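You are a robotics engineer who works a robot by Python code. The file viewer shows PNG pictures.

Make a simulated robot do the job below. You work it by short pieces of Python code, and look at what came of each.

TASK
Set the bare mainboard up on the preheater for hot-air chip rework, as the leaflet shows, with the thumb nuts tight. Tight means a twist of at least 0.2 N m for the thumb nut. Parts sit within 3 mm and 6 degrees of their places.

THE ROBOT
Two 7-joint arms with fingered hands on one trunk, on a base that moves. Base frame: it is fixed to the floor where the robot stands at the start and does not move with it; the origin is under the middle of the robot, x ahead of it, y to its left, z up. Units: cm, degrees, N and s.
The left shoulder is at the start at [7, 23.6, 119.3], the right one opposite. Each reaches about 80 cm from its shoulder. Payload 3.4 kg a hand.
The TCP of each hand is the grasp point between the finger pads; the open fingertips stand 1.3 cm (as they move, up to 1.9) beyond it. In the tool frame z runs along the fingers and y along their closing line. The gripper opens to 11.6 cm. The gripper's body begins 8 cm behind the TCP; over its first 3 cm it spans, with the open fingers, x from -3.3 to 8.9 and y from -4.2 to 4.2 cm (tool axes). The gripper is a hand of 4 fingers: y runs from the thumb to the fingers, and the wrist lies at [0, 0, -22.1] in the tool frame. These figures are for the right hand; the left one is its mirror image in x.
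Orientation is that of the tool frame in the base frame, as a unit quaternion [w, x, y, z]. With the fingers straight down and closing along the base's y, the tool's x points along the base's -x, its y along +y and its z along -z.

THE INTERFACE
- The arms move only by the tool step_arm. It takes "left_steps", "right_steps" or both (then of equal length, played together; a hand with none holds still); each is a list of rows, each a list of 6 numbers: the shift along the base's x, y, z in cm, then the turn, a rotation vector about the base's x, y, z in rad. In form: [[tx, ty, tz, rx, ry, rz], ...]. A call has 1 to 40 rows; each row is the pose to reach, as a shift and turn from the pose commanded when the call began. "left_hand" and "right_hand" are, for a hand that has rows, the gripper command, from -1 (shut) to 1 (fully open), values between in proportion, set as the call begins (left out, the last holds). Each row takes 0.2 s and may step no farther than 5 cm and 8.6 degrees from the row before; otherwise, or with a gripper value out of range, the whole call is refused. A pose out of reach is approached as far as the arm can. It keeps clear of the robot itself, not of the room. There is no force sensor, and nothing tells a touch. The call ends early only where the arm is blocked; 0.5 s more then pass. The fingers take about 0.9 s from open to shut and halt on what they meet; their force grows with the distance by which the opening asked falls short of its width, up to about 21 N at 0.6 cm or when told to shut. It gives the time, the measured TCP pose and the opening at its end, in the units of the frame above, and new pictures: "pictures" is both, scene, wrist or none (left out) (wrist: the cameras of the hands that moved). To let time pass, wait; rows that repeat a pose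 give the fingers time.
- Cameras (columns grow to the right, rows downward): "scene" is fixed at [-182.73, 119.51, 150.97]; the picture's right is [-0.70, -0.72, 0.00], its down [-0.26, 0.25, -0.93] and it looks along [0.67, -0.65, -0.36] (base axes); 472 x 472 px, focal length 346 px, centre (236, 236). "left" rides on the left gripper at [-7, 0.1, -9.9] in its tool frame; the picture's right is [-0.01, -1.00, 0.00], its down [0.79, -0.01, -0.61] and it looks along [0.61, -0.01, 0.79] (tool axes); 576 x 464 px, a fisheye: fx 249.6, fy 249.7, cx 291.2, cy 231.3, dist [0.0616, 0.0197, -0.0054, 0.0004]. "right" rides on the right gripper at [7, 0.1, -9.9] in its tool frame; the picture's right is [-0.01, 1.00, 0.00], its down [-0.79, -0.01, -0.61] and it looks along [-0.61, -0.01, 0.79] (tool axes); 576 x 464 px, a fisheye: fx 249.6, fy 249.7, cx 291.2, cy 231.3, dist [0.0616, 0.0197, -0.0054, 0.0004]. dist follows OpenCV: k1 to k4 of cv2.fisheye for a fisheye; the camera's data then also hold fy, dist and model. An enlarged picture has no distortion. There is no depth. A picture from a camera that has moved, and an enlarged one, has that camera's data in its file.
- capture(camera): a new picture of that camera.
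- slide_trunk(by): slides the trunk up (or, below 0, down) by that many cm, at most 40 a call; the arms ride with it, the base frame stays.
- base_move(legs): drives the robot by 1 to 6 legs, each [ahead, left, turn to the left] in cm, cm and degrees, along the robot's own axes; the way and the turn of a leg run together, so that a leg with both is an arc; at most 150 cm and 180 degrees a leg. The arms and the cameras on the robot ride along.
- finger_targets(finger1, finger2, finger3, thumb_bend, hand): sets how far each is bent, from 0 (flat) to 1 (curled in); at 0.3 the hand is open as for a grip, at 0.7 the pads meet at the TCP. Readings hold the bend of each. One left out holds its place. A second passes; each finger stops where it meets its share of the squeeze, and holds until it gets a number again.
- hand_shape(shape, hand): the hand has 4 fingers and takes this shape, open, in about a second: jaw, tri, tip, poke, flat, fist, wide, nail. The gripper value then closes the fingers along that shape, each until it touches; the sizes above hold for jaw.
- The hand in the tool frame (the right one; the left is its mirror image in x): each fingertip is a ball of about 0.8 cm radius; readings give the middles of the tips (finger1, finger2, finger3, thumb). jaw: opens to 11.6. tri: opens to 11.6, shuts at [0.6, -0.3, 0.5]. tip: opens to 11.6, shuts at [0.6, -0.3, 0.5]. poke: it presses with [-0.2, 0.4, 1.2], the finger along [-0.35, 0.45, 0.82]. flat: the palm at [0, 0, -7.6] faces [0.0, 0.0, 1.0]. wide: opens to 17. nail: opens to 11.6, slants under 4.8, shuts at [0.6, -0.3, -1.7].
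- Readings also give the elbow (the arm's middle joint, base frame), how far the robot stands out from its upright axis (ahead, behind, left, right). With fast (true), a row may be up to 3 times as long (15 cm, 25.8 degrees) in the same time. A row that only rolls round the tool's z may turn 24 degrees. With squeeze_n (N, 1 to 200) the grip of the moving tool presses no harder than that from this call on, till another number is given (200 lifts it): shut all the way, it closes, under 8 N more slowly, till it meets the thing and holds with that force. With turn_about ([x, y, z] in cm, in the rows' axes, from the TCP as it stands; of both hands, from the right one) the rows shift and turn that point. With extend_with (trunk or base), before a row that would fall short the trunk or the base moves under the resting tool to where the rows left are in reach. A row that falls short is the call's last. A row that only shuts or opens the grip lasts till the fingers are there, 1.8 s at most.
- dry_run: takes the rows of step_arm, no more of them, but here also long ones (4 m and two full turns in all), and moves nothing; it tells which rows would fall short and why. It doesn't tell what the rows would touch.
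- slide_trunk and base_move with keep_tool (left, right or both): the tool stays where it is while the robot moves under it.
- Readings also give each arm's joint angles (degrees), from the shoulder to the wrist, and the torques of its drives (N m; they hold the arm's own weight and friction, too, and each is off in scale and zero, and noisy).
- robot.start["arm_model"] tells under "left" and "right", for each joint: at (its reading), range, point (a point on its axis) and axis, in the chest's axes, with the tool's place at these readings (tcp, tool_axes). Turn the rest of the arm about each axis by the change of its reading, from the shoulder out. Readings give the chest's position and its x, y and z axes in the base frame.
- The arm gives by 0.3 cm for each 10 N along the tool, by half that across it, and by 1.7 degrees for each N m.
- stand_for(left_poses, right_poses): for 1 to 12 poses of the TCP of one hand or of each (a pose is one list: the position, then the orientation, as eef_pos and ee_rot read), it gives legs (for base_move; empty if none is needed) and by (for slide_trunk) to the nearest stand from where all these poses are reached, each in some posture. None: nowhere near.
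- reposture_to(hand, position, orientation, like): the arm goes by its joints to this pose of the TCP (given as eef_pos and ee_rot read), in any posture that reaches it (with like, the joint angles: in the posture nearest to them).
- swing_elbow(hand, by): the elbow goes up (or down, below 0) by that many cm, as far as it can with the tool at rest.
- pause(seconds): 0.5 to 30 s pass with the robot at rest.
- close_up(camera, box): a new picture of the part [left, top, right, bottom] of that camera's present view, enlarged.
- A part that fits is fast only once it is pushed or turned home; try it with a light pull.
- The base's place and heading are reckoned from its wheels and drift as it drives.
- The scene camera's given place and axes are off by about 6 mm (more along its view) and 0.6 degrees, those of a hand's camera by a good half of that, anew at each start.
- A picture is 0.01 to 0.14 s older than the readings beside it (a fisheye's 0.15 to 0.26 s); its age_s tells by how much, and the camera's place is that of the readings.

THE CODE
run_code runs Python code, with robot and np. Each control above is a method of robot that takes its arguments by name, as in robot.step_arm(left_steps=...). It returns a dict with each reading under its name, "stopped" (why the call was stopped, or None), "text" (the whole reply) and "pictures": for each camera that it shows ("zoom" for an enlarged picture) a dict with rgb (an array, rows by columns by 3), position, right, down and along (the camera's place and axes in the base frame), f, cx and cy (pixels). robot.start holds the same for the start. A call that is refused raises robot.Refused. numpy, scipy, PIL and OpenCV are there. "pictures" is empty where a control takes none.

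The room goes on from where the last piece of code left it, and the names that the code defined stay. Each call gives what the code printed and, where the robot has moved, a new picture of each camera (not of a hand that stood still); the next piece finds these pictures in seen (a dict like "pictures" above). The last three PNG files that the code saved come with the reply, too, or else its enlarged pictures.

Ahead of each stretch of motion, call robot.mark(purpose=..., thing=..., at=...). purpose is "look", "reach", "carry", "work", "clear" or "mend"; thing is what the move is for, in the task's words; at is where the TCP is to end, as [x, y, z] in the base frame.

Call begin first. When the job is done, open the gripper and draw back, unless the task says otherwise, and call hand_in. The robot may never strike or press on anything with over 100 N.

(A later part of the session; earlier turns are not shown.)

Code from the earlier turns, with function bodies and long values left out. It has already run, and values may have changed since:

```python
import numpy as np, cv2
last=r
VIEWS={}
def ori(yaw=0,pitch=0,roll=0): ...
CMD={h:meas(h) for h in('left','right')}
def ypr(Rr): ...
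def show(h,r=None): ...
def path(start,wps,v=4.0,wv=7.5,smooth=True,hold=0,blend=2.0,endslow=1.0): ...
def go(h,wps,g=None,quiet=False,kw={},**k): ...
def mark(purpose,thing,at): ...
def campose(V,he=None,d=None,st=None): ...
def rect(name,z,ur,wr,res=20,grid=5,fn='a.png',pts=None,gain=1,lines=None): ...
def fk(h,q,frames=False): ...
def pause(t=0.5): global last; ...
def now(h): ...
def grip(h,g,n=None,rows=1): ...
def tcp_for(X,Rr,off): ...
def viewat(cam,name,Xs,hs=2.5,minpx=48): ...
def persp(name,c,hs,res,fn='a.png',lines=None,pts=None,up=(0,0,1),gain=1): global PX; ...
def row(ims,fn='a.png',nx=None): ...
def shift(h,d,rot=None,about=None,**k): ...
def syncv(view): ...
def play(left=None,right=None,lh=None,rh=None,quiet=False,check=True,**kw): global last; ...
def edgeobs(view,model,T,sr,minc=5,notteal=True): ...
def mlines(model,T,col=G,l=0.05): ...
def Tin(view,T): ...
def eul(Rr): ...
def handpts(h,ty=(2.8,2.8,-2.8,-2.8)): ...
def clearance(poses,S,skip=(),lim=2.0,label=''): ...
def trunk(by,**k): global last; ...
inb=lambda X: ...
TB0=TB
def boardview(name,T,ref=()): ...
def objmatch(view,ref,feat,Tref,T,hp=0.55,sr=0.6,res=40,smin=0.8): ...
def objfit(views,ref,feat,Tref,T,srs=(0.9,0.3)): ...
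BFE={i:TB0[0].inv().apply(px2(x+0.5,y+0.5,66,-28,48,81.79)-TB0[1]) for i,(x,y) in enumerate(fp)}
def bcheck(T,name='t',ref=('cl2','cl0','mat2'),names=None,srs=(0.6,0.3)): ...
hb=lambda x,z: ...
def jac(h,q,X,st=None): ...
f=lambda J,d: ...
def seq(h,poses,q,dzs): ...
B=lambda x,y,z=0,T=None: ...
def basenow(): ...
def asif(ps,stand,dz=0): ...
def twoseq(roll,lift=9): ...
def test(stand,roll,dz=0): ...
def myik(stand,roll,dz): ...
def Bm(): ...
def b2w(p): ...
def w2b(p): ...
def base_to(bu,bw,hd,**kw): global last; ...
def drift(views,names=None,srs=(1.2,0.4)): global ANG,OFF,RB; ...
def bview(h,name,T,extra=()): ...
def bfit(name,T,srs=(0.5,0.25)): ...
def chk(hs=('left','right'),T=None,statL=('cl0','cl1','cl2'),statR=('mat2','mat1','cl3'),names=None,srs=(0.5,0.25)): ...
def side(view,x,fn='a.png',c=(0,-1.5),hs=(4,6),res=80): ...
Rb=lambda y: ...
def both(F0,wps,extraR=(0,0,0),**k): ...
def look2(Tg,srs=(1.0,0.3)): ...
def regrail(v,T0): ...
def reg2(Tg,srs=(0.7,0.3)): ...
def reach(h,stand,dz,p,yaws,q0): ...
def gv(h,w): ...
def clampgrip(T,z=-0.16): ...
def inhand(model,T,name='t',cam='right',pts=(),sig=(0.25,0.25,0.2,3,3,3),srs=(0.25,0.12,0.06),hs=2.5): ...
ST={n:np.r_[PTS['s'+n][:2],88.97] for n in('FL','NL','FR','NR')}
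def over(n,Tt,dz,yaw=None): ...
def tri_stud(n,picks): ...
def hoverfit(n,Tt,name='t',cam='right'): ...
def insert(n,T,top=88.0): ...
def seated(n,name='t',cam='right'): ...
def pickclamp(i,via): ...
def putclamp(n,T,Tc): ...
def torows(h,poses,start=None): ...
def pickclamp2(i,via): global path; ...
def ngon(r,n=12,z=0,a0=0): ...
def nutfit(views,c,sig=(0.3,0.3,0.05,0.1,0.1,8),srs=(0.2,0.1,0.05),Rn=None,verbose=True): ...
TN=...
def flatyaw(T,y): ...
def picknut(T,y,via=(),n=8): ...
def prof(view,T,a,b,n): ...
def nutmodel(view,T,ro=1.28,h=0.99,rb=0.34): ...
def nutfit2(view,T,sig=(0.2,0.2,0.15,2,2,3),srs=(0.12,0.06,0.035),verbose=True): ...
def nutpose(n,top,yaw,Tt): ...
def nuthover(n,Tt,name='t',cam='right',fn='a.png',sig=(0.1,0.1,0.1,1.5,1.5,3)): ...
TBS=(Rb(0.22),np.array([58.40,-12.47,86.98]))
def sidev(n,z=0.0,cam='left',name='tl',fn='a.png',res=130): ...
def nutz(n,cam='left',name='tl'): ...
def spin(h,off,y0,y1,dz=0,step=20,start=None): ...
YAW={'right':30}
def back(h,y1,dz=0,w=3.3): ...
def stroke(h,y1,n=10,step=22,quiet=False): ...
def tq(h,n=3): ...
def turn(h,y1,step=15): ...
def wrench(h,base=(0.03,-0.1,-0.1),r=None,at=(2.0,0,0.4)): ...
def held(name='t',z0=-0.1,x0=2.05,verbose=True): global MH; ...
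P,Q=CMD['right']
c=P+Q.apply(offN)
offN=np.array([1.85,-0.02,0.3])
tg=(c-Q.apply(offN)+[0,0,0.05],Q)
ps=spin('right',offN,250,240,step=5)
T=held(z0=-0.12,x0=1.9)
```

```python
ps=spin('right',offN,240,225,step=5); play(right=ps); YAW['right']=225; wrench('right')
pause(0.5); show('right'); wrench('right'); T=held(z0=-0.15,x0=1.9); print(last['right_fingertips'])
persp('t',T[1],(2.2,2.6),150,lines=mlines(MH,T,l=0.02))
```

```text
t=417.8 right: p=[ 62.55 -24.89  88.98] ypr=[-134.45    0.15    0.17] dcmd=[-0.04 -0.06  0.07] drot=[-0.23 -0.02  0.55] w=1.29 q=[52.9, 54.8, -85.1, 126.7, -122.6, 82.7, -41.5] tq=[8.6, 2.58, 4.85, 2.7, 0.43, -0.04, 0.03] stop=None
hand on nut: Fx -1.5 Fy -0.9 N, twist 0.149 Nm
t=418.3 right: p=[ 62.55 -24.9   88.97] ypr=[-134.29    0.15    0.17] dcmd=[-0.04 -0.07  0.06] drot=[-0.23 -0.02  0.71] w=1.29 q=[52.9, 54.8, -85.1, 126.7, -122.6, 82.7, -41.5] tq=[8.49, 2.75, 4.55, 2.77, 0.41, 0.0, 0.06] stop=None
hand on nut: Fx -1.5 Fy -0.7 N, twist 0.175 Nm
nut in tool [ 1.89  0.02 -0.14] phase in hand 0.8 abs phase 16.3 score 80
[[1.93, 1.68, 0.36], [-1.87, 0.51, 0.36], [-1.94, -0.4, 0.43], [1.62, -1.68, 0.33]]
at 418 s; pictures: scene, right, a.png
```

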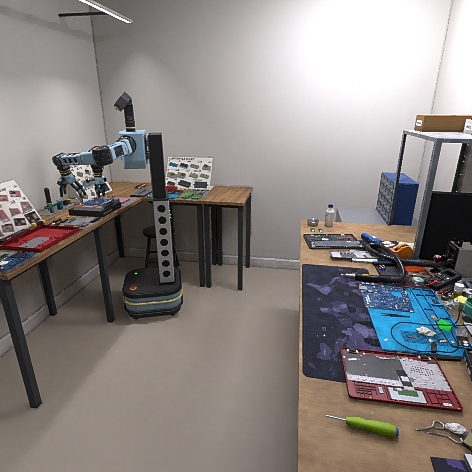

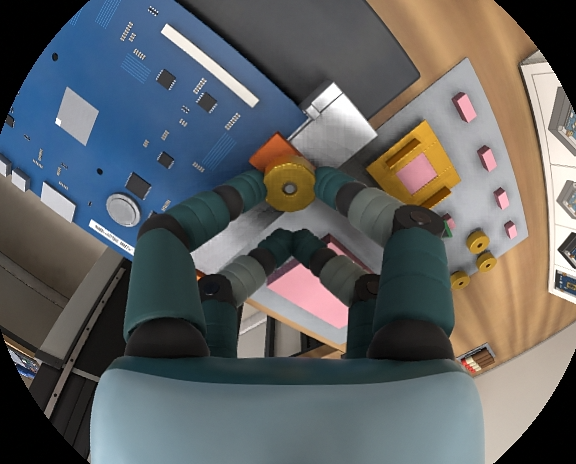

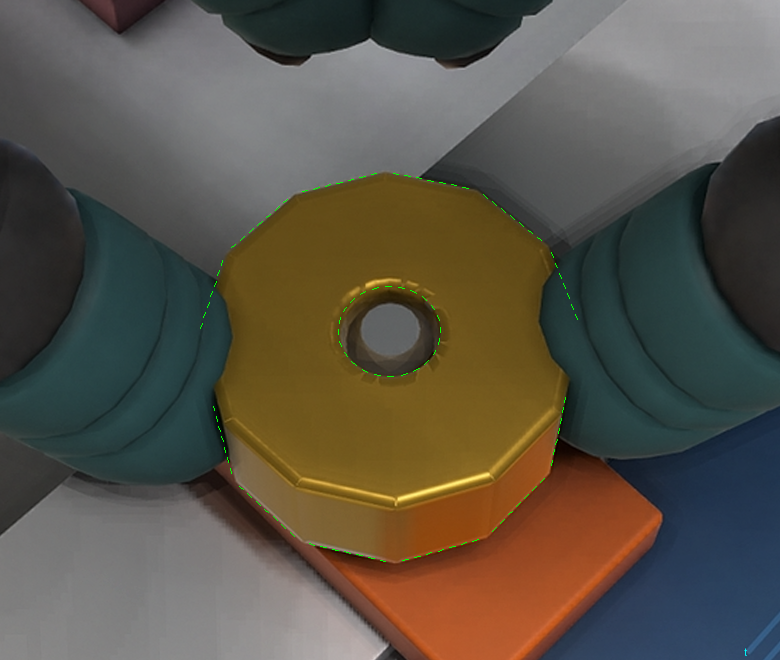

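```python
for y1 in(200,175):
    ps=spin('right',offN,YAW['right'],y1,step=7); play(right=ps); YAW['right']=y1; wrench('right')
    pause(0.5); wrench('right'); T=held(z0=-0.15,x0=1.9); print(last['right_fingertips'])
    if abs(Tin('t',T)[1][0]-1.9)>0.25: break
persp('t',T[1],(2.2,2.6),150,lines=mlines(MH,T,l=0.02))
```

```text
t=420.2 right: p=[ 62.22 -24.44  89.01] ypr=[-159.43   -0.2     0.11] dcmd=[ 0.07 -0.28  0.1 ] drot=[-0.03 -0.23  0.57] w=1.32 q=[49.6, 53.1, -81.9, 126.5, -124.1, 84.6, -16.3] tq=[7.93, 1.97, 4.57, 2.4, 0.34, -0.4, 0.18] stop=None
hand on nut: Fx -0.8 Fy -1.6 N, twist 0.313 Nm
hand on nut: Fx -0.4 Fy -2.4 N, twist 0.298 Nm
nut in tool [ 1.86  0.   -0.14] phase in hand 7.0 abs phase 27.6 score 81
[[1.93, 1.68, 0.36], [-1.87, 0.51, 0.36], [-1.94, -0.4, 0.43], [1.88, -1.64, 0.37]]
t=422.5 right: p=[ 62.32 -23.54  89.  ] ypr=[175.1    0.14   0.08] dcmd=[ 0.28 -0.17  0.09] drot=[-0.07  0.15  0.1 ] w=1.33 q=[46.4, 51.2, -78.1, 125.5, -125.0, 86.8, 8.4] tq=[6.22, 0.63, 3.66, 5.3, 1.85, -0.81, -0.02] stop=None
hand on nut: Fx -8.4 Fy -1.9 N, twist 0.119 Nm
hand on nut: Fx -9.0 Fy -0.9 N, twist 0.078 Nm
nut in tool [ 1.57 -0.01 -0.16] phase in hand 14.1 abs phase 9.0 score 70
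[[1.92, 1.61, 0.39], [-1.87, 0.51, 0.36], [-1.94, -0.4, 0.43], [1.86, -1.77, 0.26]]
at 423 s; pictures: scene, right, a.png
```

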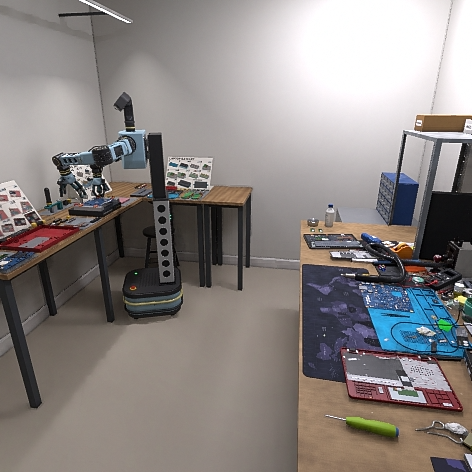

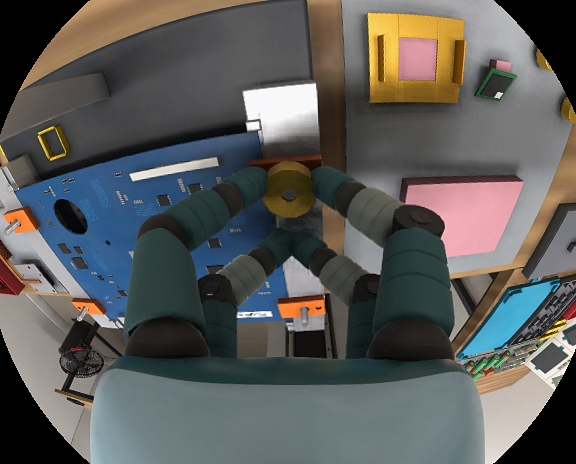

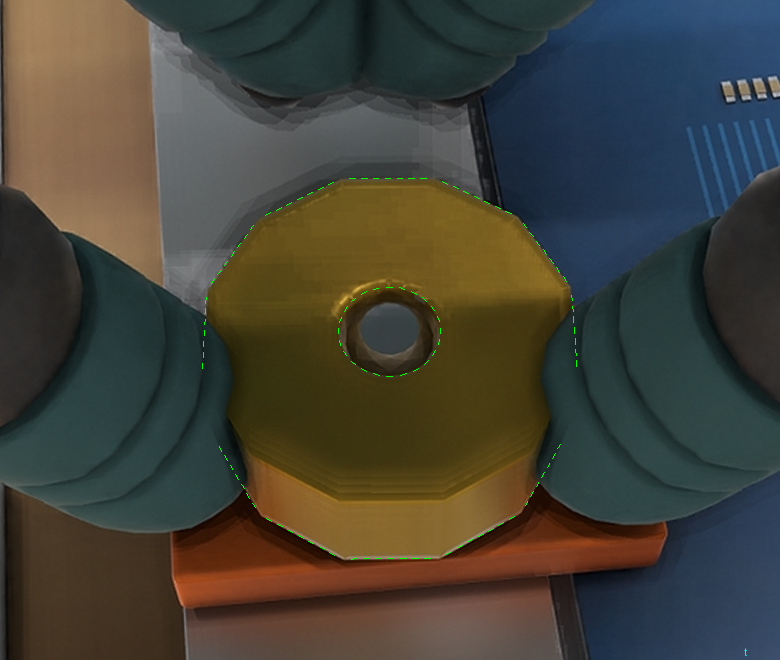

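```python
TN={k:nutfit2('R23',(TN[k][0],np.r_[TN[k][1][:2],81.72]),sig=(0.2,0.2,0.01,0.05,0.05,3),verbose=False)[0] for k in 'BCD'}
for k,T in TN.items(): print(k,T[1],eul(T[0])[0])
PINN=np.array([1.88,0.0,0.48])
def fitrest(T,name='t'):
    viewat('right',name,[T[1]],hs=2.6); best=None
    for d in([0,0],[.15,0],[-.15,0],[0,.15],[0,-.15]):
        T1,m=nutfit2(name,(T[0],T[1]+[*d,0]),sig=(0.15,0.15,0.05,0.1,0.1,2),verbose=False); Y_=T1[0].apply([k[0] for k in m])+T1[1]; ok,o_,N,Y=edgeobs(name,m,T1,0.04); sc=(ok&(np.abs(((Y_-o_)*N).sum(1))<0.012)).sum()
        if best is None or sc>best[0]: best=(sc,T1,m)
    print('rest nut',best[1][1],'score',best[0]); return best[1],best[2]
def picknut(T,y,via,n=8):
    y=flatyaw(T,y); Rg=ori(y); c=np.r_[T[1][:2],81.70]; g=tcp_for(c-[0,0,0.35],Rg,PINN); mark('reach','thumb nut',g)
    ps=path(CMD['right'],list(via)+[(g+[0,0,3],Rg),(g,Rg)],v=3.4,wv=8.2,blend=1.2,endslow=2.5)
    clearance(ps,handpts('right',(2.5,2.5,-2.5,-2.5)),label='R',lim=1.5)
    play(right=ps); pause(0.5)
    T,m=fitrest((T[0],c)); Tt=Tin('t',T); print('nut in tool',Tt[1]); persp('t',T[1],(2.2,3.2),110,fn='b.png',lines=mlines(m,T,l=0.02))
    e=CMD['right'][1].apply(Tt[1]-[1.9,0,0.05]); assert np.abs(e).max()<0.5
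    if abs(e[2])>0.15 or np.linalg.norm(e[:2])>0.13:
        go('right',[shift('right',e)],v=0.5,quiet=True); Tt=(Tt[0],np.array([1.9,0,0.05]))
    grip('right',-1,n); assert abs(last['right_fingertips'][0][1]-last['right_fingertips'][3][1])>3.2
    return Tt
P,Q=CMD['right']; mark('clear','thumb nut',P+[0,0,2.5])
play(right=[(P,Q)]+path((P,Q),[(P+[0,0,2.2],Q)],v=1.2),rh=gv('right',3.4),quiet=True)
sidev('FR',fn='c.png')
Tn=picknut(TN['B'],222,[(P+[1,-6,3],ori(185))])
```

```text
B [ 67.48 -50.21  81.73] 0.9145692415153917
C [ 71.5  -45.31  81.71] 15.418513995585101
D [ 71.49 -50.03  81.72] 31.004629762651863
R clearances (cm,row): {'sFR': (1.12, 1), 'table': (0.48, 13)}
t=428.7 right: p=[ 66.19 -51.96  81.99] ypr=[-134.29    0.07    0.09] dcmd=[ 0.02 -0.4   0.16] drot=[-0.11 -0.01 -0.21] w=3.39 q=[33.1, 94.0, -83.6, 115.0, -113.2, 43.8, -83.5] tq=[3.89, 7.72, 3.76, 0.43, -0.02, -0.17, -0.08] stop=None
rest nut [ 67.46 -50.21  81.7 ] score 100
nut in tool [ 2.07 -0.15  0.18]
grip 1.62 [[1.88, 1.99, 0.44], [-1.91, 1.0, 0.57], [-1.94, -0.82, 0.49], [1.93, -1.96, 0.54]] [0.62, 0.68, 0.7, 0.62] None
at 431 s; pictures: scene, right, c.png, b.png
```

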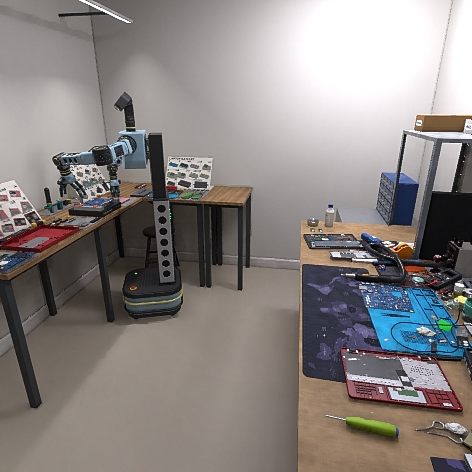

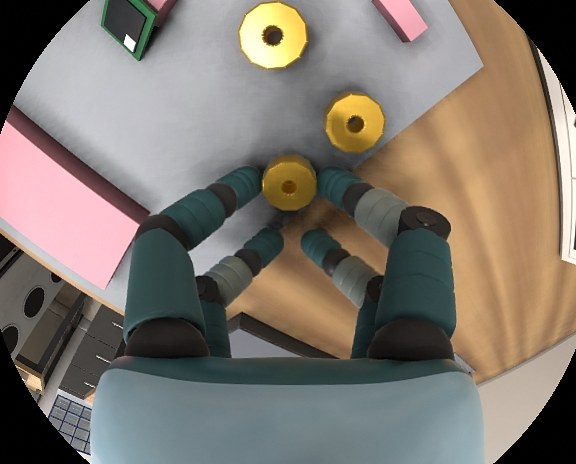

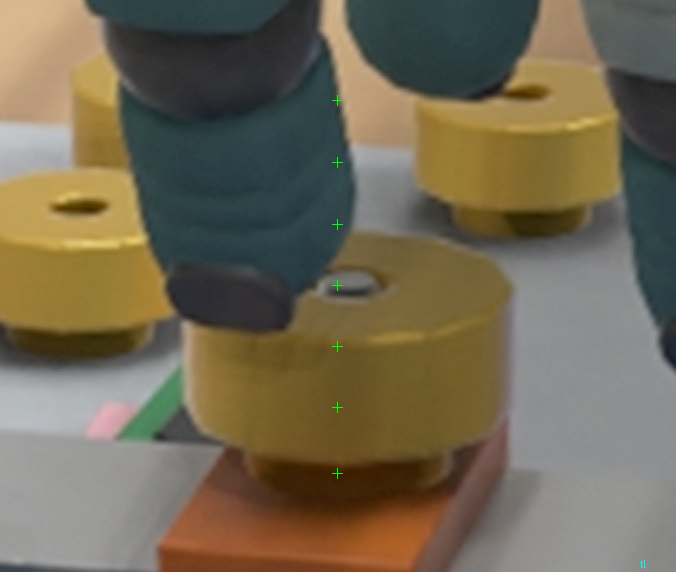

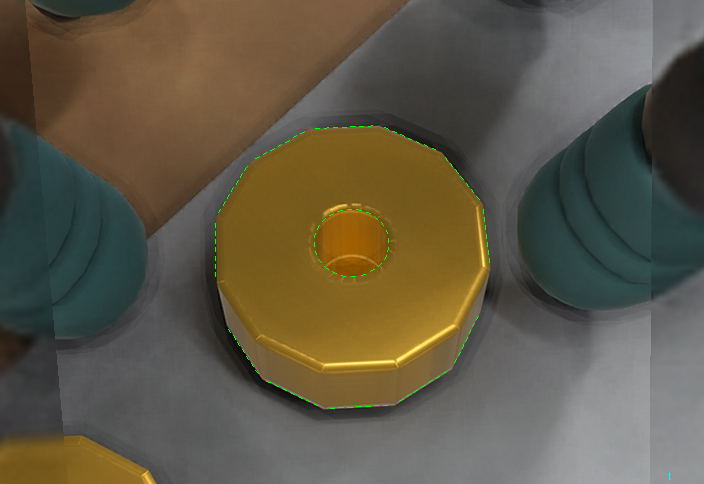

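```python
def carrynut(n,Tt,yaw,via):
    h1=nutpose(n,90.85,yaw,Tt); P,Q=CMD['right']; mark('carry','thumb nut',h1[0]-[0,0,1.5])
    ps=path(CMD['right'],[(P+[0,0,2.5],Q)]+via+[(h1[0]+[0,0,1.2],ori(yaw-8)),h1],v=3.2,wv=8.2,blend=1.2,endslow=1.5)
    print(len(ps)); clearance(ps,handpts('right',(2,0.8,-0.8,-2)),label='R',lim=2)
    play(right=ps); pause(0.5); YAW['right']=yaw
def nuthover2(n,Tt):
    T=nuthover(n,Tt,fn='b.png',sig=(0.12,0.12,0.15,1.5,1.5,3)); d0=VIEWS['t']['d'].copy()
    bview('right','t2',TBS); VIEWS['t2']['d']=d0; Tb=objfit(['t2'],'R14',BFE,TB0,TBS,srs=(0.4,0.25))
    S=Tb[0].apply(TBS[0].inv().apply(ST[n]-TBS[1]))+Tb[1]; b=T[1]+T[0].apply([0,0,-1.5]); print('by board: bottom rel. stud',b-S,eul(Tb[0]))
    viewat('left','tl',[ST[n]+[0,0,0.5]],hs=2,minpx=30); persp('tl',ST[n]+[0,0,0.5],(2.3,2.6),150,fn='a.png',gain=1.3); o_,C=campose(VIEWS['tl']); v=ST[n]-o_; print('left line of sight',v/np.linalg.norm(v))
    return T
syncv('t') if False else None
carrynut('NR',Tn,365,[(np.array([62,-40,89.5]),ori(265)),(np.array([57,-30,92.3]),ori(315))])
T=nuthover2('NR',Tn)
```

```text
21
R clearances (cm,row): {'table': (1.13, 0), 'sNR': (1.33, 20)}
right hand would fall short: row 12, 13 (row 12: joint 4 at its end (1 is at the shoulder); short by 1.0 cm and 4.0 degrees; another posture of the arm reaches the last pose; with extend_with the robot looks for a place from which the rows are in reach)
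right fingertips at the last pose, as now bent (base frame): [[55.6, 12.8, 90.5], [59.2, 14.6, 90.4], [60.4, 13.2, 90.4], [58.3, 9.8, 90.4]]
Traceback (most recent call last):
  File "code179", line 13, in <module>
    carrynut('NR',Tn,365,[(np.array([62,-40,89.5]),ori(265)),(np.array([57,-30,92.3]),ori(315))])
    ~~~~~~~~^^^^^^^^^^^^^^^^^^^^^^^^^^^^^^^^^^^^^^^^^^^^^^^^^^^^^^^^^^^^^^^^^^^^^^^^^^^^^^^^^^^^^
  File "code179", line 5, in carrynut
    play(right=ps); pause(0.5); YAW['right']=yaw
    ~~~~^^^^^^^^^^
  File "code42", line 15, in play
    if 'every row is in reach' not in t: print(t); raise RuntimeError('not in reach; nothing moved')
                                                   ^^^^^^^^^^^^^^^^^^^^^^^^^^^^^^^^^^^^^^^^^^^^^^^^^
RuntimeError: not in reach; nothing moved
at 431 s; pictures: scene
```

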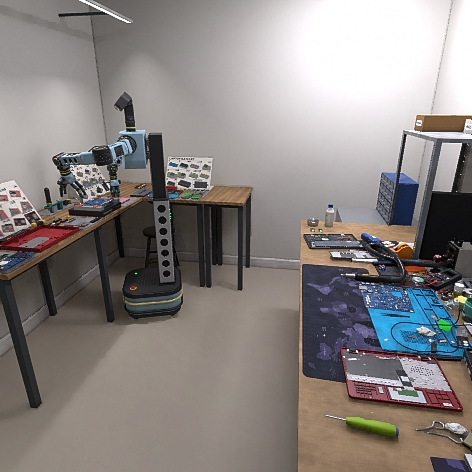

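```python
def carrynut(n,Tt,yaw,via,lift=True):
    h1=nutpose(n,90.85,yaw,Tt); P,Q=CMD['right']; mark('carry','thumb nut',h1[0]-[0,0,1.5])
    ps=path(CMD['right'],([(P+[0,0,2.5],Q)] if lift else [])+via+[(h1[0]+[0,0,1.2],ori(yaw-8)),h1],v=3.2,wv=8.2,blend=1.2,endslow=1.5)
    print(len(ps)); clearance(ps,handpts('right',(2,0.8,-0.8,-2)),label='R',lim=2)
    play(right=ps); pause(0.5); YAW['right']=yaw
mark('carry','thumb nut',ST['NR']+[0,0,0.5]); trunk(4)
carrynut('NR',Tn,365,[(np.array([63,-40,89.5]),ori(265)),(np.array([58.5,-29,92.2]),ori(315))],lift=False)
T=nuthover2('NR',Tn)
```

```text
[-82.0, 12.0] None
20
R clearances (cm,row): {'sNR': (1.33, 19)}
t=437.1 right: p=[ 54.87 -23.67  90.94] ypr=[ 5.07 -0.15 -0.07] dcmd=[ 0.01 -0.18  0.04] drot=[-0.08  0.14  0.07] w=1.41 q=[51.6, 48.8, -95.2, 132.7, -131.9, 83.3, -166.4] tq=[8.06, 1.41, 3.69, 2.9, 0.16, -0.08, -0.14] stop=None
edgefit dx [ 0.06 -0.08 -0.07 -0.    0.03 -0.1 ] +- [0.01 0.01 0.02 0.1  0.09 0.05] inl 72/109/200 rms 0.011
edgefit dx [ 0.   -0.   -0.    0.03 -0.04  0.15] +- [0.02 0.01 0.03 0.8  0.79 1.33] inl 82/83/108 rms 0.003
nut top [ 0.05 -0.03  1.66] bottom [ 0.03 -0.01  0.16] [143.62  -0.69  -0.01] in tool [1.78 0.05 0.3 ]
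objfit 16/16 rms 0.010
by board: bottom rel. stud [0.11 0.04 0.16] [ 0.64 -0.28 -0.1 ]
left line of sight [ 0.   -0.91 -0.41]
at 438 s; pictures: scene, right, left, b.png, a.png
```

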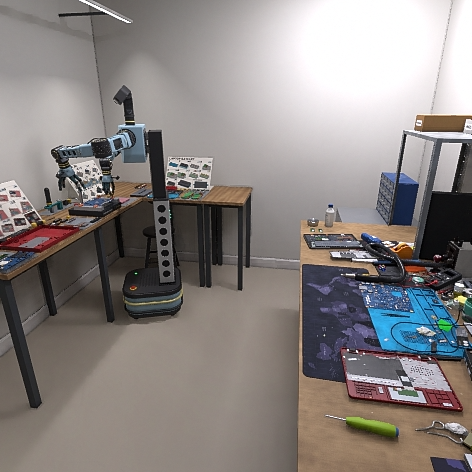

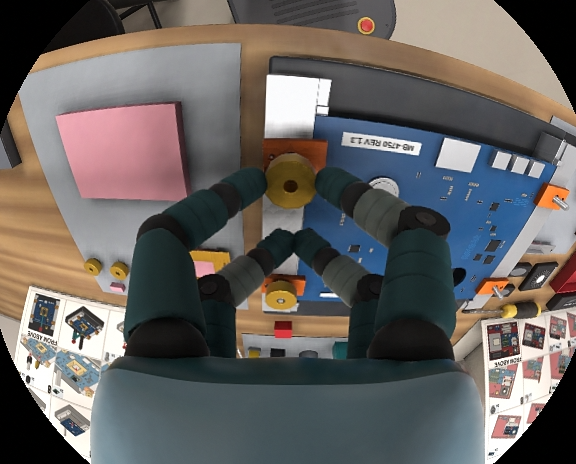

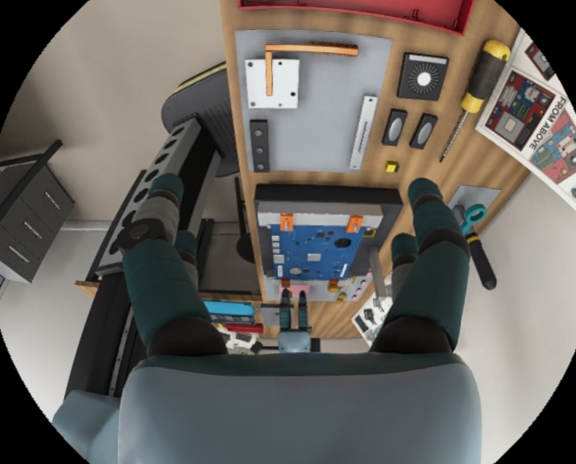

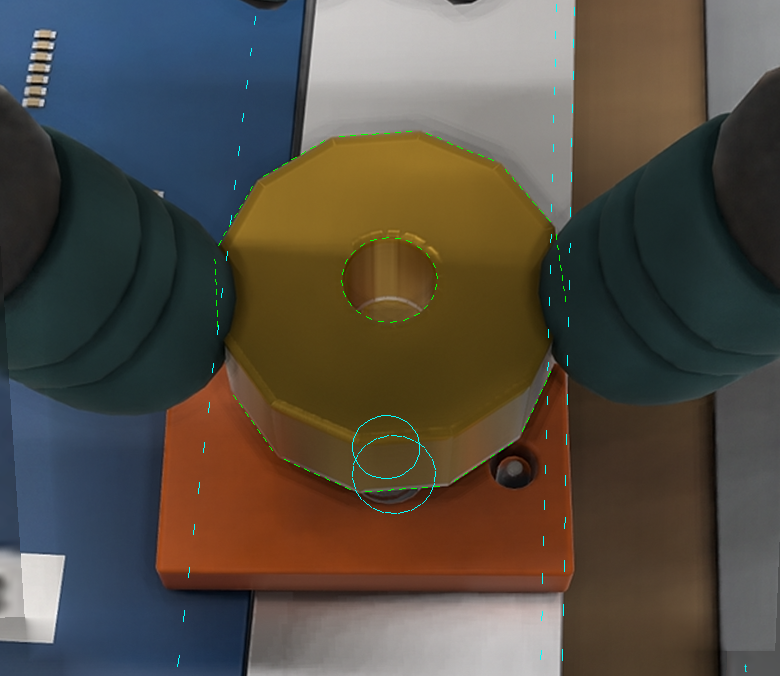

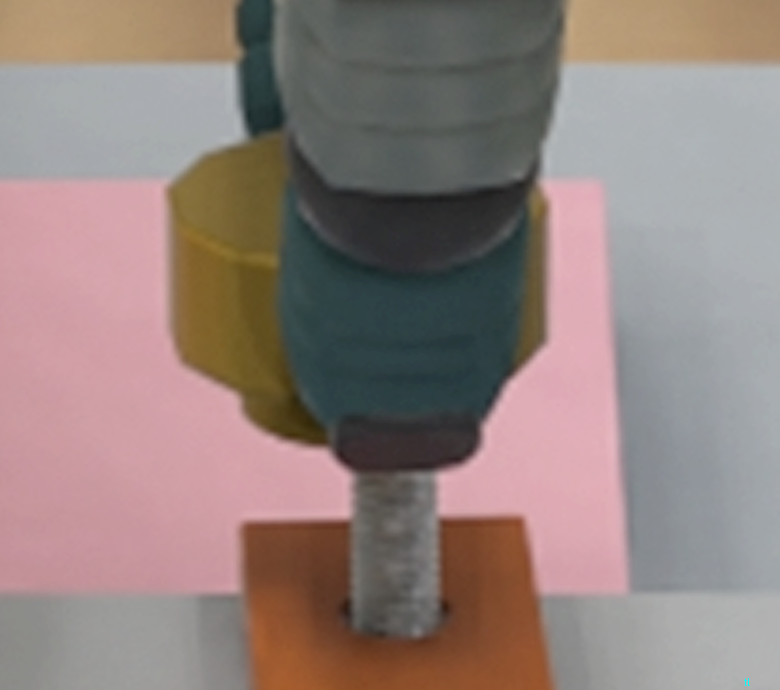

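```python
import inspect
names=['spin','back','stroke','turn','held','sidev','picknut','carrynut','nuthover2','nutpose','wrench','play','shift','go','path','gv','grip','tool_for','tcp_for','seated','nutfit2','corr','mark','viewat','edgefit','regrail','drift','inhand','rect','persp','multi','row','side','base_to','asif','reach','trunk','shape','fingers','pause','now','sync','show','ori','clearance','handpts','Tin','Tout','tips','objfit','bview','quickfit','poly','seg','arc','circ','mlines','repost','ik','fk','chest','eul','ypr','Rb']
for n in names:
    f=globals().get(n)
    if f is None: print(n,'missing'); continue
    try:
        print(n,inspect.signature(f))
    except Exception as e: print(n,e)
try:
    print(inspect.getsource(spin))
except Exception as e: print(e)
print(now('right'),CMD['right'],YAW,offN)
```

```text
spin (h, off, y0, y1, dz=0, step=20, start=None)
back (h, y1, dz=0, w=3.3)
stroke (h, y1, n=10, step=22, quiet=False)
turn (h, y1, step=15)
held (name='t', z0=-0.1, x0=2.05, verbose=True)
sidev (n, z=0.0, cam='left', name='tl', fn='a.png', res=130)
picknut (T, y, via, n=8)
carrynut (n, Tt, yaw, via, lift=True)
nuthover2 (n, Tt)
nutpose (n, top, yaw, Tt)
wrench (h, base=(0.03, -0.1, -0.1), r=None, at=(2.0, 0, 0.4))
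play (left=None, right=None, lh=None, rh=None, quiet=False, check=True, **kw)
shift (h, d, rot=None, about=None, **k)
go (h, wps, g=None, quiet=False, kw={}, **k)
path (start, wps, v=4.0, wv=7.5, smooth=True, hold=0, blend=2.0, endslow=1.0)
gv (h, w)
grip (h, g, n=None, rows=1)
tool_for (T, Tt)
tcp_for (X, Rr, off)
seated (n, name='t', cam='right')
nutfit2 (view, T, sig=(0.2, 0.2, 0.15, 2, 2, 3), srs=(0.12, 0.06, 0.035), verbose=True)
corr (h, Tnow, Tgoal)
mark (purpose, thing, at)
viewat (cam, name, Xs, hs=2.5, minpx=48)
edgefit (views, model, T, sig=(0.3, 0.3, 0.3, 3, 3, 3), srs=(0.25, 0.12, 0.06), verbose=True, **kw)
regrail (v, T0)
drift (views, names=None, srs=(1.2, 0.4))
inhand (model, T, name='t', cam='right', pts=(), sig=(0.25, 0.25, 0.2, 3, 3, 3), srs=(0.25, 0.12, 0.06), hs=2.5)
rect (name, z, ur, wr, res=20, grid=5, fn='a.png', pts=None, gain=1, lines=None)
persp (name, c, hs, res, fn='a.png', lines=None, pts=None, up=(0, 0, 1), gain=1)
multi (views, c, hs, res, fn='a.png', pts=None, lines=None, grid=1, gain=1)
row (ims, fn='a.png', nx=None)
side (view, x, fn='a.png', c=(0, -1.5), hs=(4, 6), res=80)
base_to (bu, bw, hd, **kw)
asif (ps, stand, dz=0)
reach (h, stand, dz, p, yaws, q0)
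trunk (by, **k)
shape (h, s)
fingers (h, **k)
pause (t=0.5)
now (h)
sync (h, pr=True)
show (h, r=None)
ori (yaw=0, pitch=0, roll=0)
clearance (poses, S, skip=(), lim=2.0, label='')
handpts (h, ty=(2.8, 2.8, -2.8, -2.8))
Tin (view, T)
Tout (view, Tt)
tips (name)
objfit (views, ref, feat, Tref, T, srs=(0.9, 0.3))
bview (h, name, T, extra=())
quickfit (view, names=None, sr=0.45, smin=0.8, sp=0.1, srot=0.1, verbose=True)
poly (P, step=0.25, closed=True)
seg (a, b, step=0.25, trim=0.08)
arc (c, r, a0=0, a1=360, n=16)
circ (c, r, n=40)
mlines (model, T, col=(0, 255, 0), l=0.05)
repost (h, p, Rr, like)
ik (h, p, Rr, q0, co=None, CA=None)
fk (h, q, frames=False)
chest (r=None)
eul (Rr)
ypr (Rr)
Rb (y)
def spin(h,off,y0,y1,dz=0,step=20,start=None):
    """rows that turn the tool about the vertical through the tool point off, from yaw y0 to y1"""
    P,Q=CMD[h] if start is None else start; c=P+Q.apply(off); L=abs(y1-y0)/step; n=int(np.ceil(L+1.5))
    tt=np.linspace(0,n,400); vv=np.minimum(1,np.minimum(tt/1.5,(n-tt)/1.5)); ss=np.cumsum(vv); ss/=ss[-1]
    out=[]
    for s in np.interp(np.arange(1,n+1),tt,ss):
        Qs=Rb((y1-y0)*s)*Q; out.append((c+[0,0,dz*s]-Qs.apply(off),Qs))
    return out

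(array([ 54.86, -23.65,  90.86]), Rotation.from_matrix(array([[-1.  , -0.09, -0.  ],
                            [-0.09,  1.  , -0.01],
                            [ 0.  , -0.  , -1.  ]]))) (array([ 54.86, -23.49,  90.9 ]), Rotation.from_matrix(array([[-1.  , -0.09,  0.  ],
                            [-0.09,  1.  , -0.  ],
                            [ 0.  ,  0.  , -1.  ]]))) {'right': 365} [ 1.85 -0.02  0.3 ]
at 438 s; pictures: none, as the robot has not moved
```

```python
show('right'); print(CMD['right'][0], now('right')[0])
T=held(z0=-0.1,x0=1.9); print(T[1], T[1]-ST['NR'])
a=persp('t',T[1],(2.4,2.8),130,fn=None,lines=mlines(MH,T,l=0.02))
b=sidev('NR',0.5,fn=None,res=150)
row([a,b])
```

```text
t=437.6 right: p=[ 54.88 -23.66  90.94] ypr=[ 5.07 -0.15 -0.07] dcmd=[ 0.02 -0.17  0.04] drot=[-0.08  0.14  0.07] w=1.41 q=[51.6, 48.8, -95.2, 132.7, -131.8, 83.3, -166.4] tq=[7.42, 2.0, 4.09, 3.16, 0.05, -0.12, -0.14] stop=None
[ 54.86 -23.49  90.9 ] [ 54.86 -23.65  90.86]
nut in tool [1.81 0.05 0.26] phase in hand 18.5 abs phase 23.5 score 77
[ 53.05 -23.76  90.6 ] [ 0.08 -0.11  1.63]
at 438 s; pictures: a.png
```

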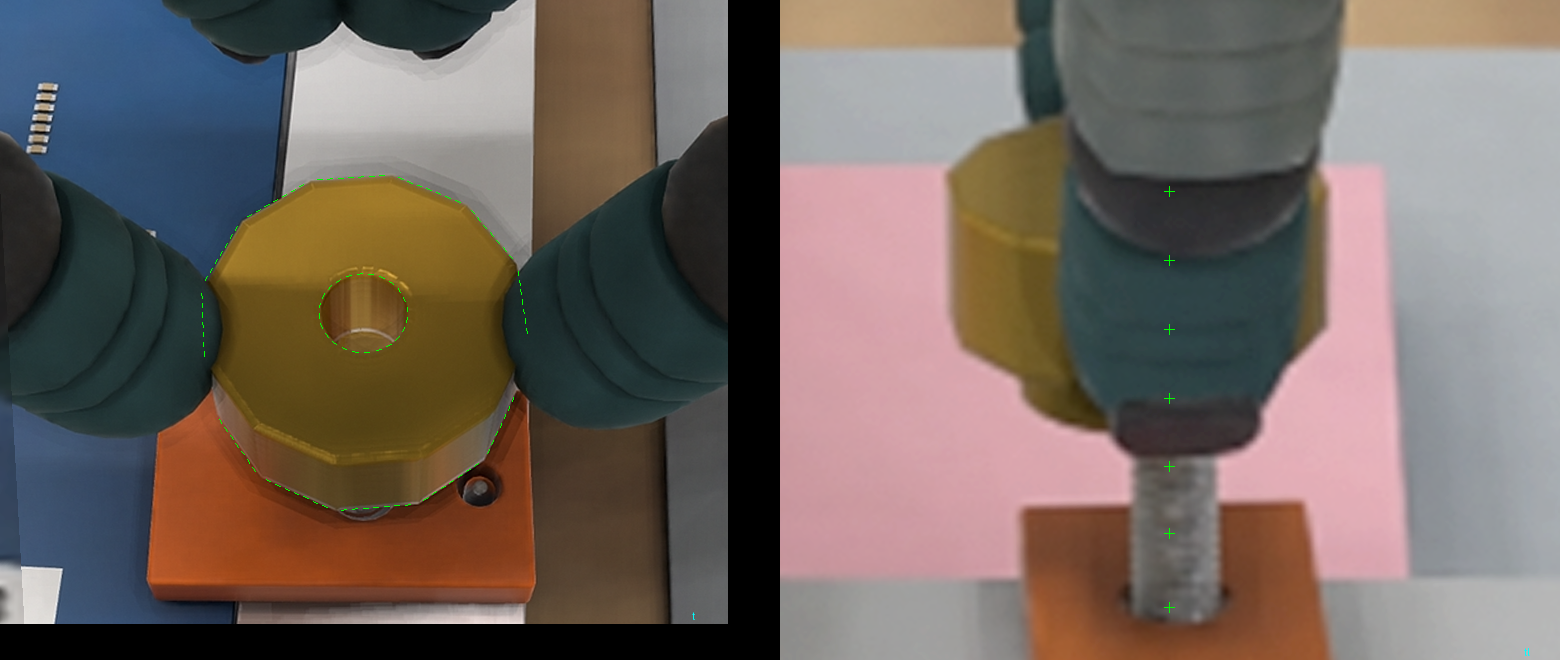

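```python
mark('carry','thumb nut',CMD['right'][0]+[-0.22,0,-1.4])
go('right',[shift('right',[-0.22,0,0]),shift('right',[-0.22,0,-0.45])],v=0.3,blend=0.1); pause(0.5)
T=held(z0=0.2,x0=1.8); print(T[1]-ST['NR'])
a=persp('t',T[1],(2.4,2.8),130,fn=None,lines=mlines(MH,T,l=0.02))
b=sidev('NR',0.5,fn=None,res=150)
row([a,b]); wrench('right')
```

```text
t=439.0 right: p=[ 54.72 -23.76  90.56] ypr=[ 5.07 -0.15 -0.07] dcmd=[ 0.08 -0.27  0.11] drot=[-0.08  0.14  0.07] w=1.4 q=[51.1, 48.7, -95.7, 132.4, -132.7, 82.9, -166.1] tq=[6.89, 2.32, 3.63, 3.2, 0.0, -0.1, -0.16] stop=None
nut in tool [1.79 0.07 0.29] phase in hand 18.6 abs phase 23.6 score 67
[-0.12 -0.08  1.3 ]
hand on nut: Fx 0.3 Fy -0.4 N, twist 0.019 Nm
at 439 s; pictures: scene, right, a.png
```

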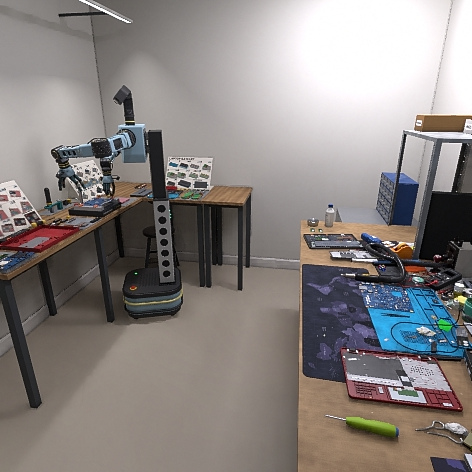

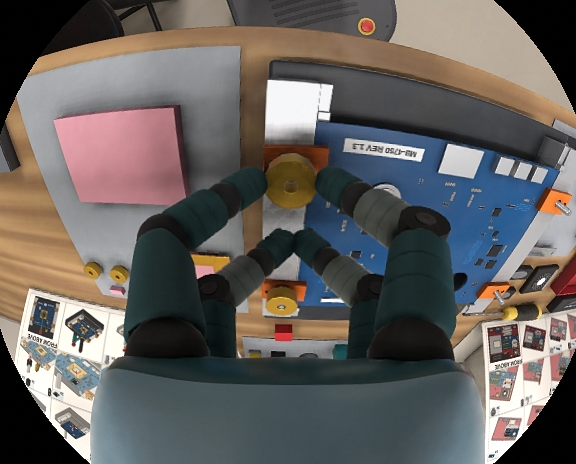

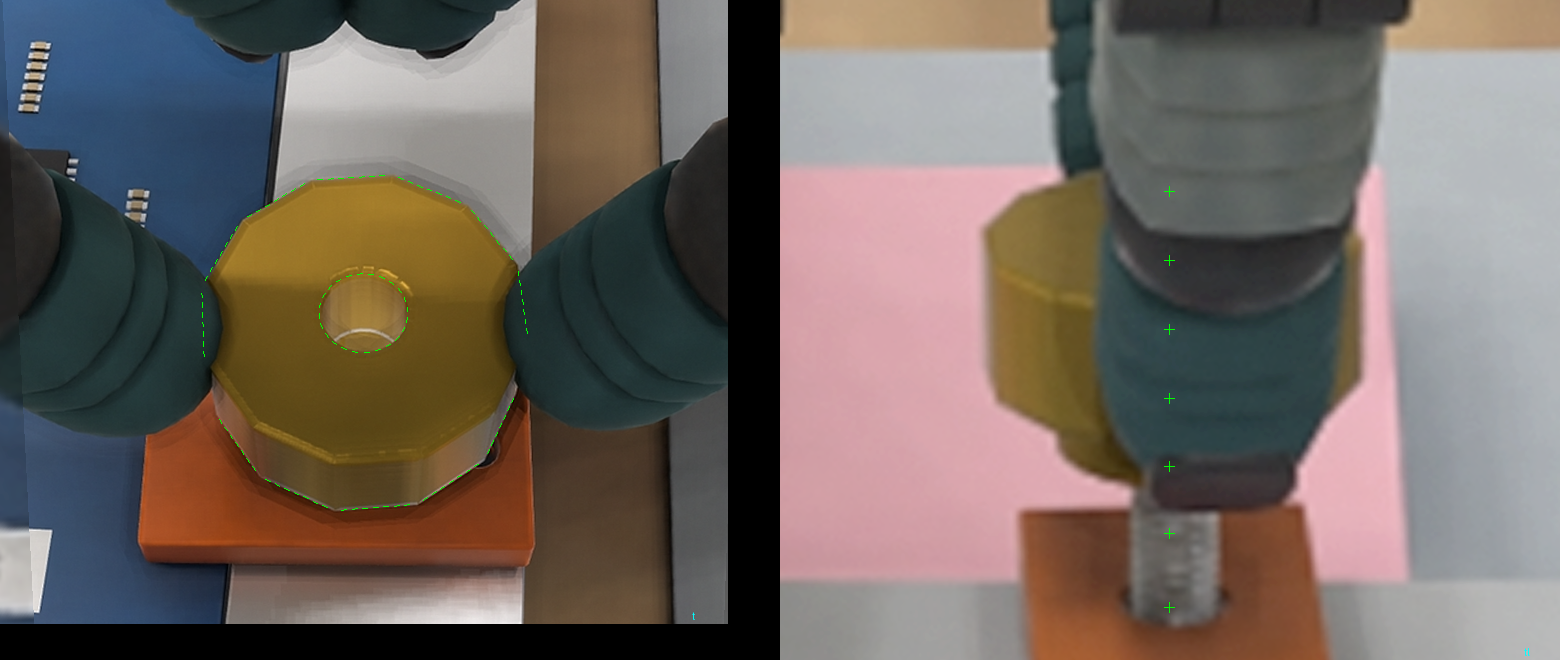

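```python
go('right',[shift('right',[0,0,-1.05])],v=0.35); pause(0.5)
T=held(z0=0.2,x0=1.8); print(T[1]-ST['NR'])
a=persp('t',T[1],(2.4,2.8),130,fn=None,lines=mlines(MH,T,l=0.02))
b=sidev('NR',0.0,fn=None,res=150)
row([a,b]); wrench('right'); print(now('right')[0],CMD['right'][0])
```

```text
t=441.0 right: p=[ 54.64 -23.67  89.56] ypr=[ 4.96 -0.29 -0.14] dcmd=[ 0.   -0.19  0.16] drot=[-0.16  0.28 -0.04] w=1.31 q=[50.4, 48.3, -96.4, 131.0, -133.6, 81.8, -166.4] tq=[6.81, 2.37, 3.03, 2.28, 0.02, 0.23, -0.17] stop=None
nut in tool [1.77 0.09 0.2 ] phase in hand 19.1 abs phase 24.0 score 76
[-0.15 -0.    0.51]
hand on nut: Fx -0.4 Fy -1.7 N, twist -0.065 Nm
[ 54.59 -23.59  89.66] [ 54.64 -23.49  89.4 ]
at 442 s; pictures: scene, right, a.png
```

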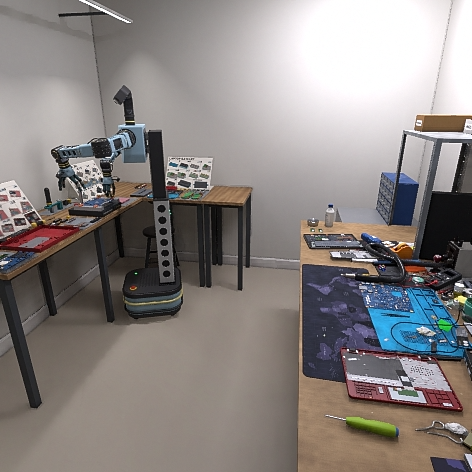

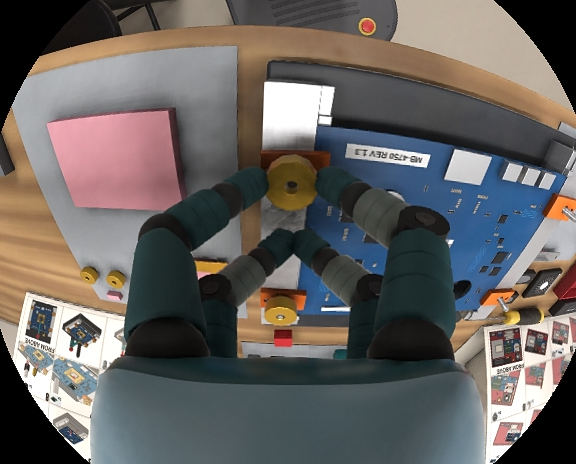

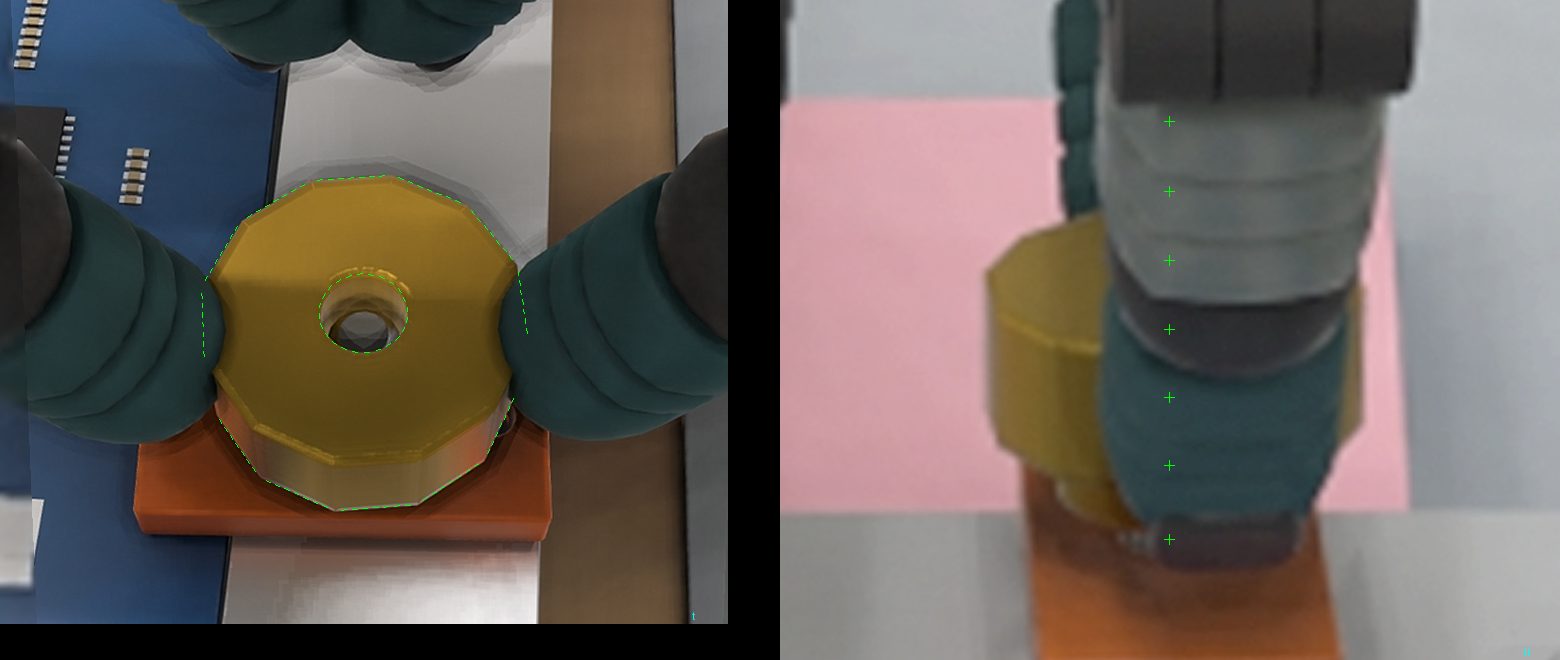

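```python
for y1 in (25,30,35,40):
    ps=spin('right',offN,365,y1,step=22); t=robot.dry_run(right_steps=torows('right',ps))['text']; print(y1,t[:160])
print(CMD['right'][0]+CMD['right'][1].apply(offN))
clearance(spin('right',offN,365,35,step=10),handpts('right',(2.6,2.6,-2.6,-2.6)),skip=('sNR',),lim=2)
```

```text
25 every row is in reach
right fingertips at the last pose, as now bent (base frame): [[55.2, 12.1, 89.1], [58.1, 14.8, 89.0], [59.0, 14.3, 89.1], [58.3, 10.3, 89.
30 every row is in reach
right fingertips at the last pose, as now bent (base frame): [[55.1, 11.9, 89.1], [57.8, 14.9, 89.0], [58.8, 14.4, 89.1], [58.4, 10.4, 89.
35 every row is in reach
right fingertips at the last pose, as now bent (base frame): [[55.0, 11.8, 89.1], [57.4, 15.0, 89.0], [58.5, 14.6, 89.1], [58.4, 10.6, 89.
40 every row is in reach
right fingertips at the last pose, as now bent (base frame): [[55.0, 11.6, 89.1], [57.1, 15.0, 89.0], [58.2, 14.7, 89.1], [58.5, 10.7, 89.
[ 52.8  -23.67  89.1 ]
 clearances (cm,row): {'railR': (0.7, 34)}
at 442 s; pictures: scene
```

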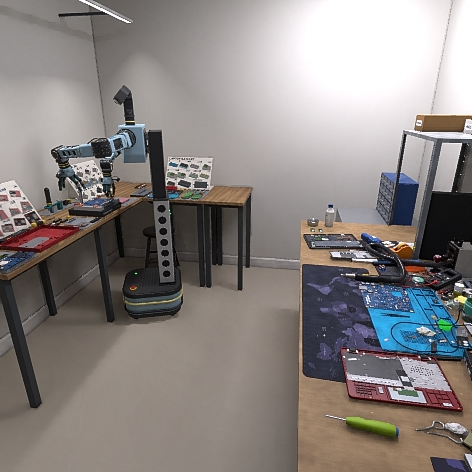

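```python
mark('work','thumb nut',CMD['right'][0])
ps=spin('right',offN,365,25,dz=-0.05,step=22); play(right=ps,fast=True); YAW['right']=25; pause(0.5)
T=held(z0=0.2,x0=1.8); print(T[1]-ST['NR'])
a=persp('t',T[1],(2.4,2.8),130,fn=None,lines=mlines(MH,T,l=0.02))
b=sidev('NR',0.0,fn=None,res=150)
row([a,b]); wrench('right'); print(now('right')[0],CMD['right'][0])
```

```text
t=445.5 right: p=[ 54.46 -22.97  89.51] ypr=[25.24 -0.26  0.02] dcmd=[-0.01 -0.1   0.16] drot=[-0.09  0.24  0.24] w=1.2 q=[10.1, 39.3, -57.2, 130.0, -150.4, 99.3, 152.5] tq=[4.24, 2.23, 2.87, 3.51, 0.11, 0.41, -0.11] stop=None
nut in tool [1.85 0.02 0.13] phase in hand 7.0 abs phase 2.1 score 64
[-0.28 -0.06  0.47]
hand on nut: Fx 0.8 Fy -1.6 N, twist -0.017 Nm
[ 54.37 -22.94  89.57] [ 54.47 -22.87  89.35]
at 446 s; pictures: scene, right, a.png
```

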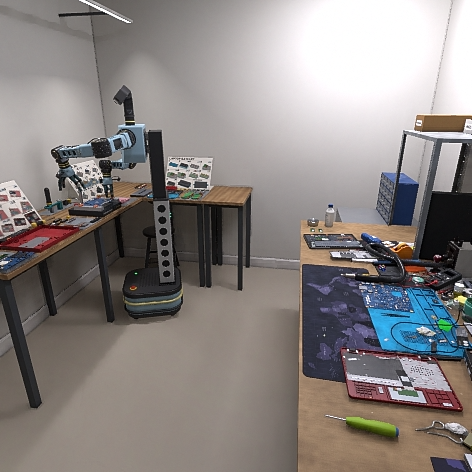

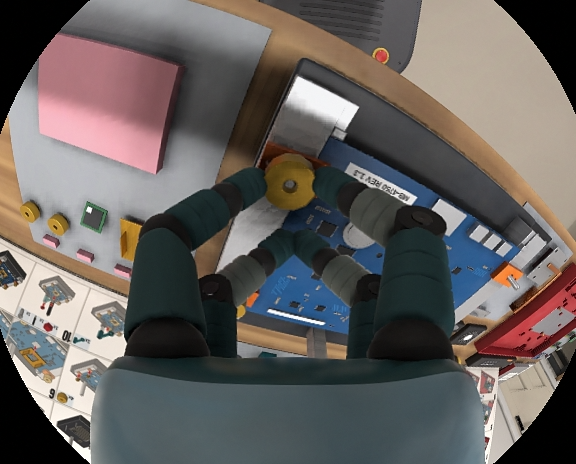

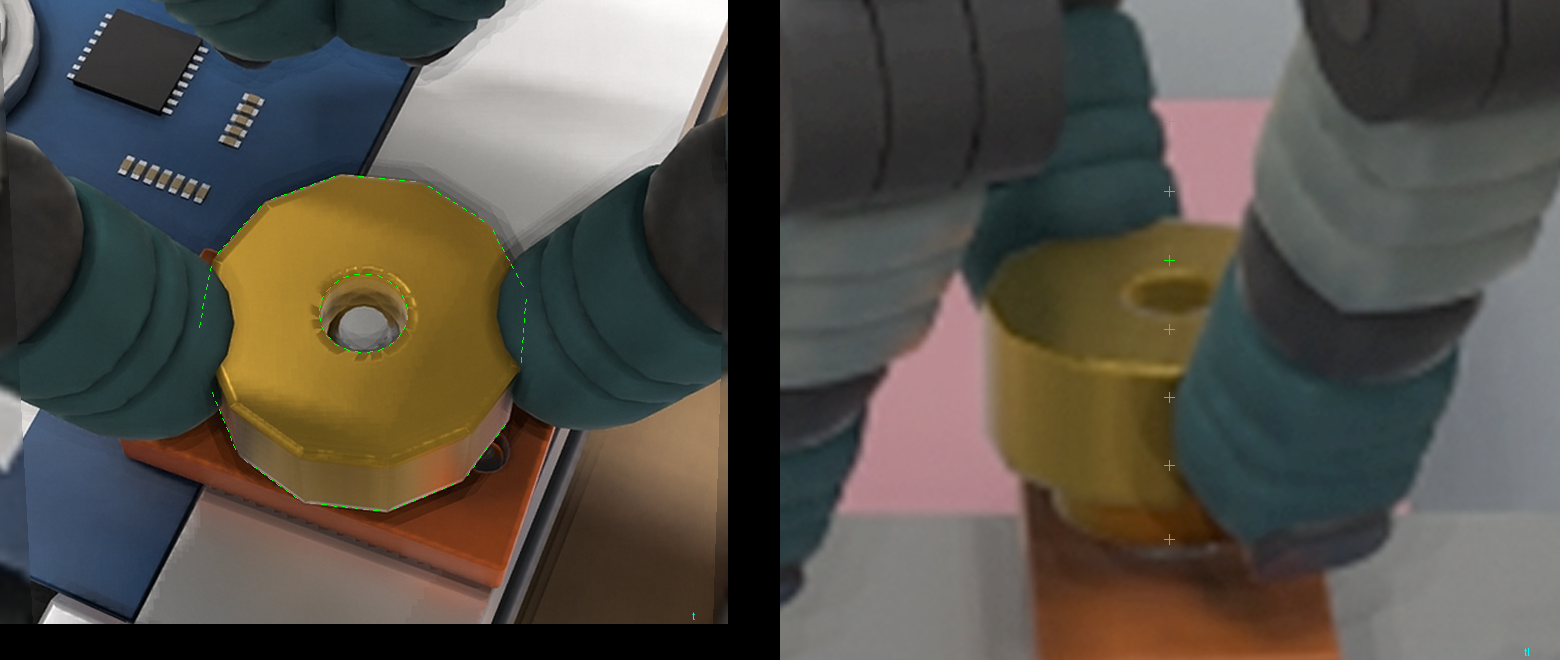

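```python
back('right',365,dz=-0.03); show('right')
for y1 in (0,5,10):
    ps=spin('right',offN,365,y1,step=22); t=robot.dry_run(right_steps=torows('right',ps))['text']; print(y1,t[:100])
```

```text
t=450.8 right: p=[ 54.7  -23.7   89.38] ypr=[ 5.18 -0.04 -0.11] dcmd=[ 0.06 -0.21  0.06] drot=[-0.11  0.03  0.18] w=3.22 q=[78.7, 40.5, -124.4, 130.7, -126.6, 66.3, -153.3] tq=[9.0, 0.12, 4.13, 1.99, 0.14, -0.1, -0.15] stop=None
0 every row is in reach
right fingertips at the last pose, as now bent (base frame): [[55.4, 13.1, 88.
5 every row is in reach
right fingertips at the last pose, as now bent (base frame): [[55.3, 13.0, 88.
10 every row is in reach
right fingertips at the last pose, as now bent (base frame): [[55.1, 12.8, 88.
at 451 s; pictures: scene, right
```

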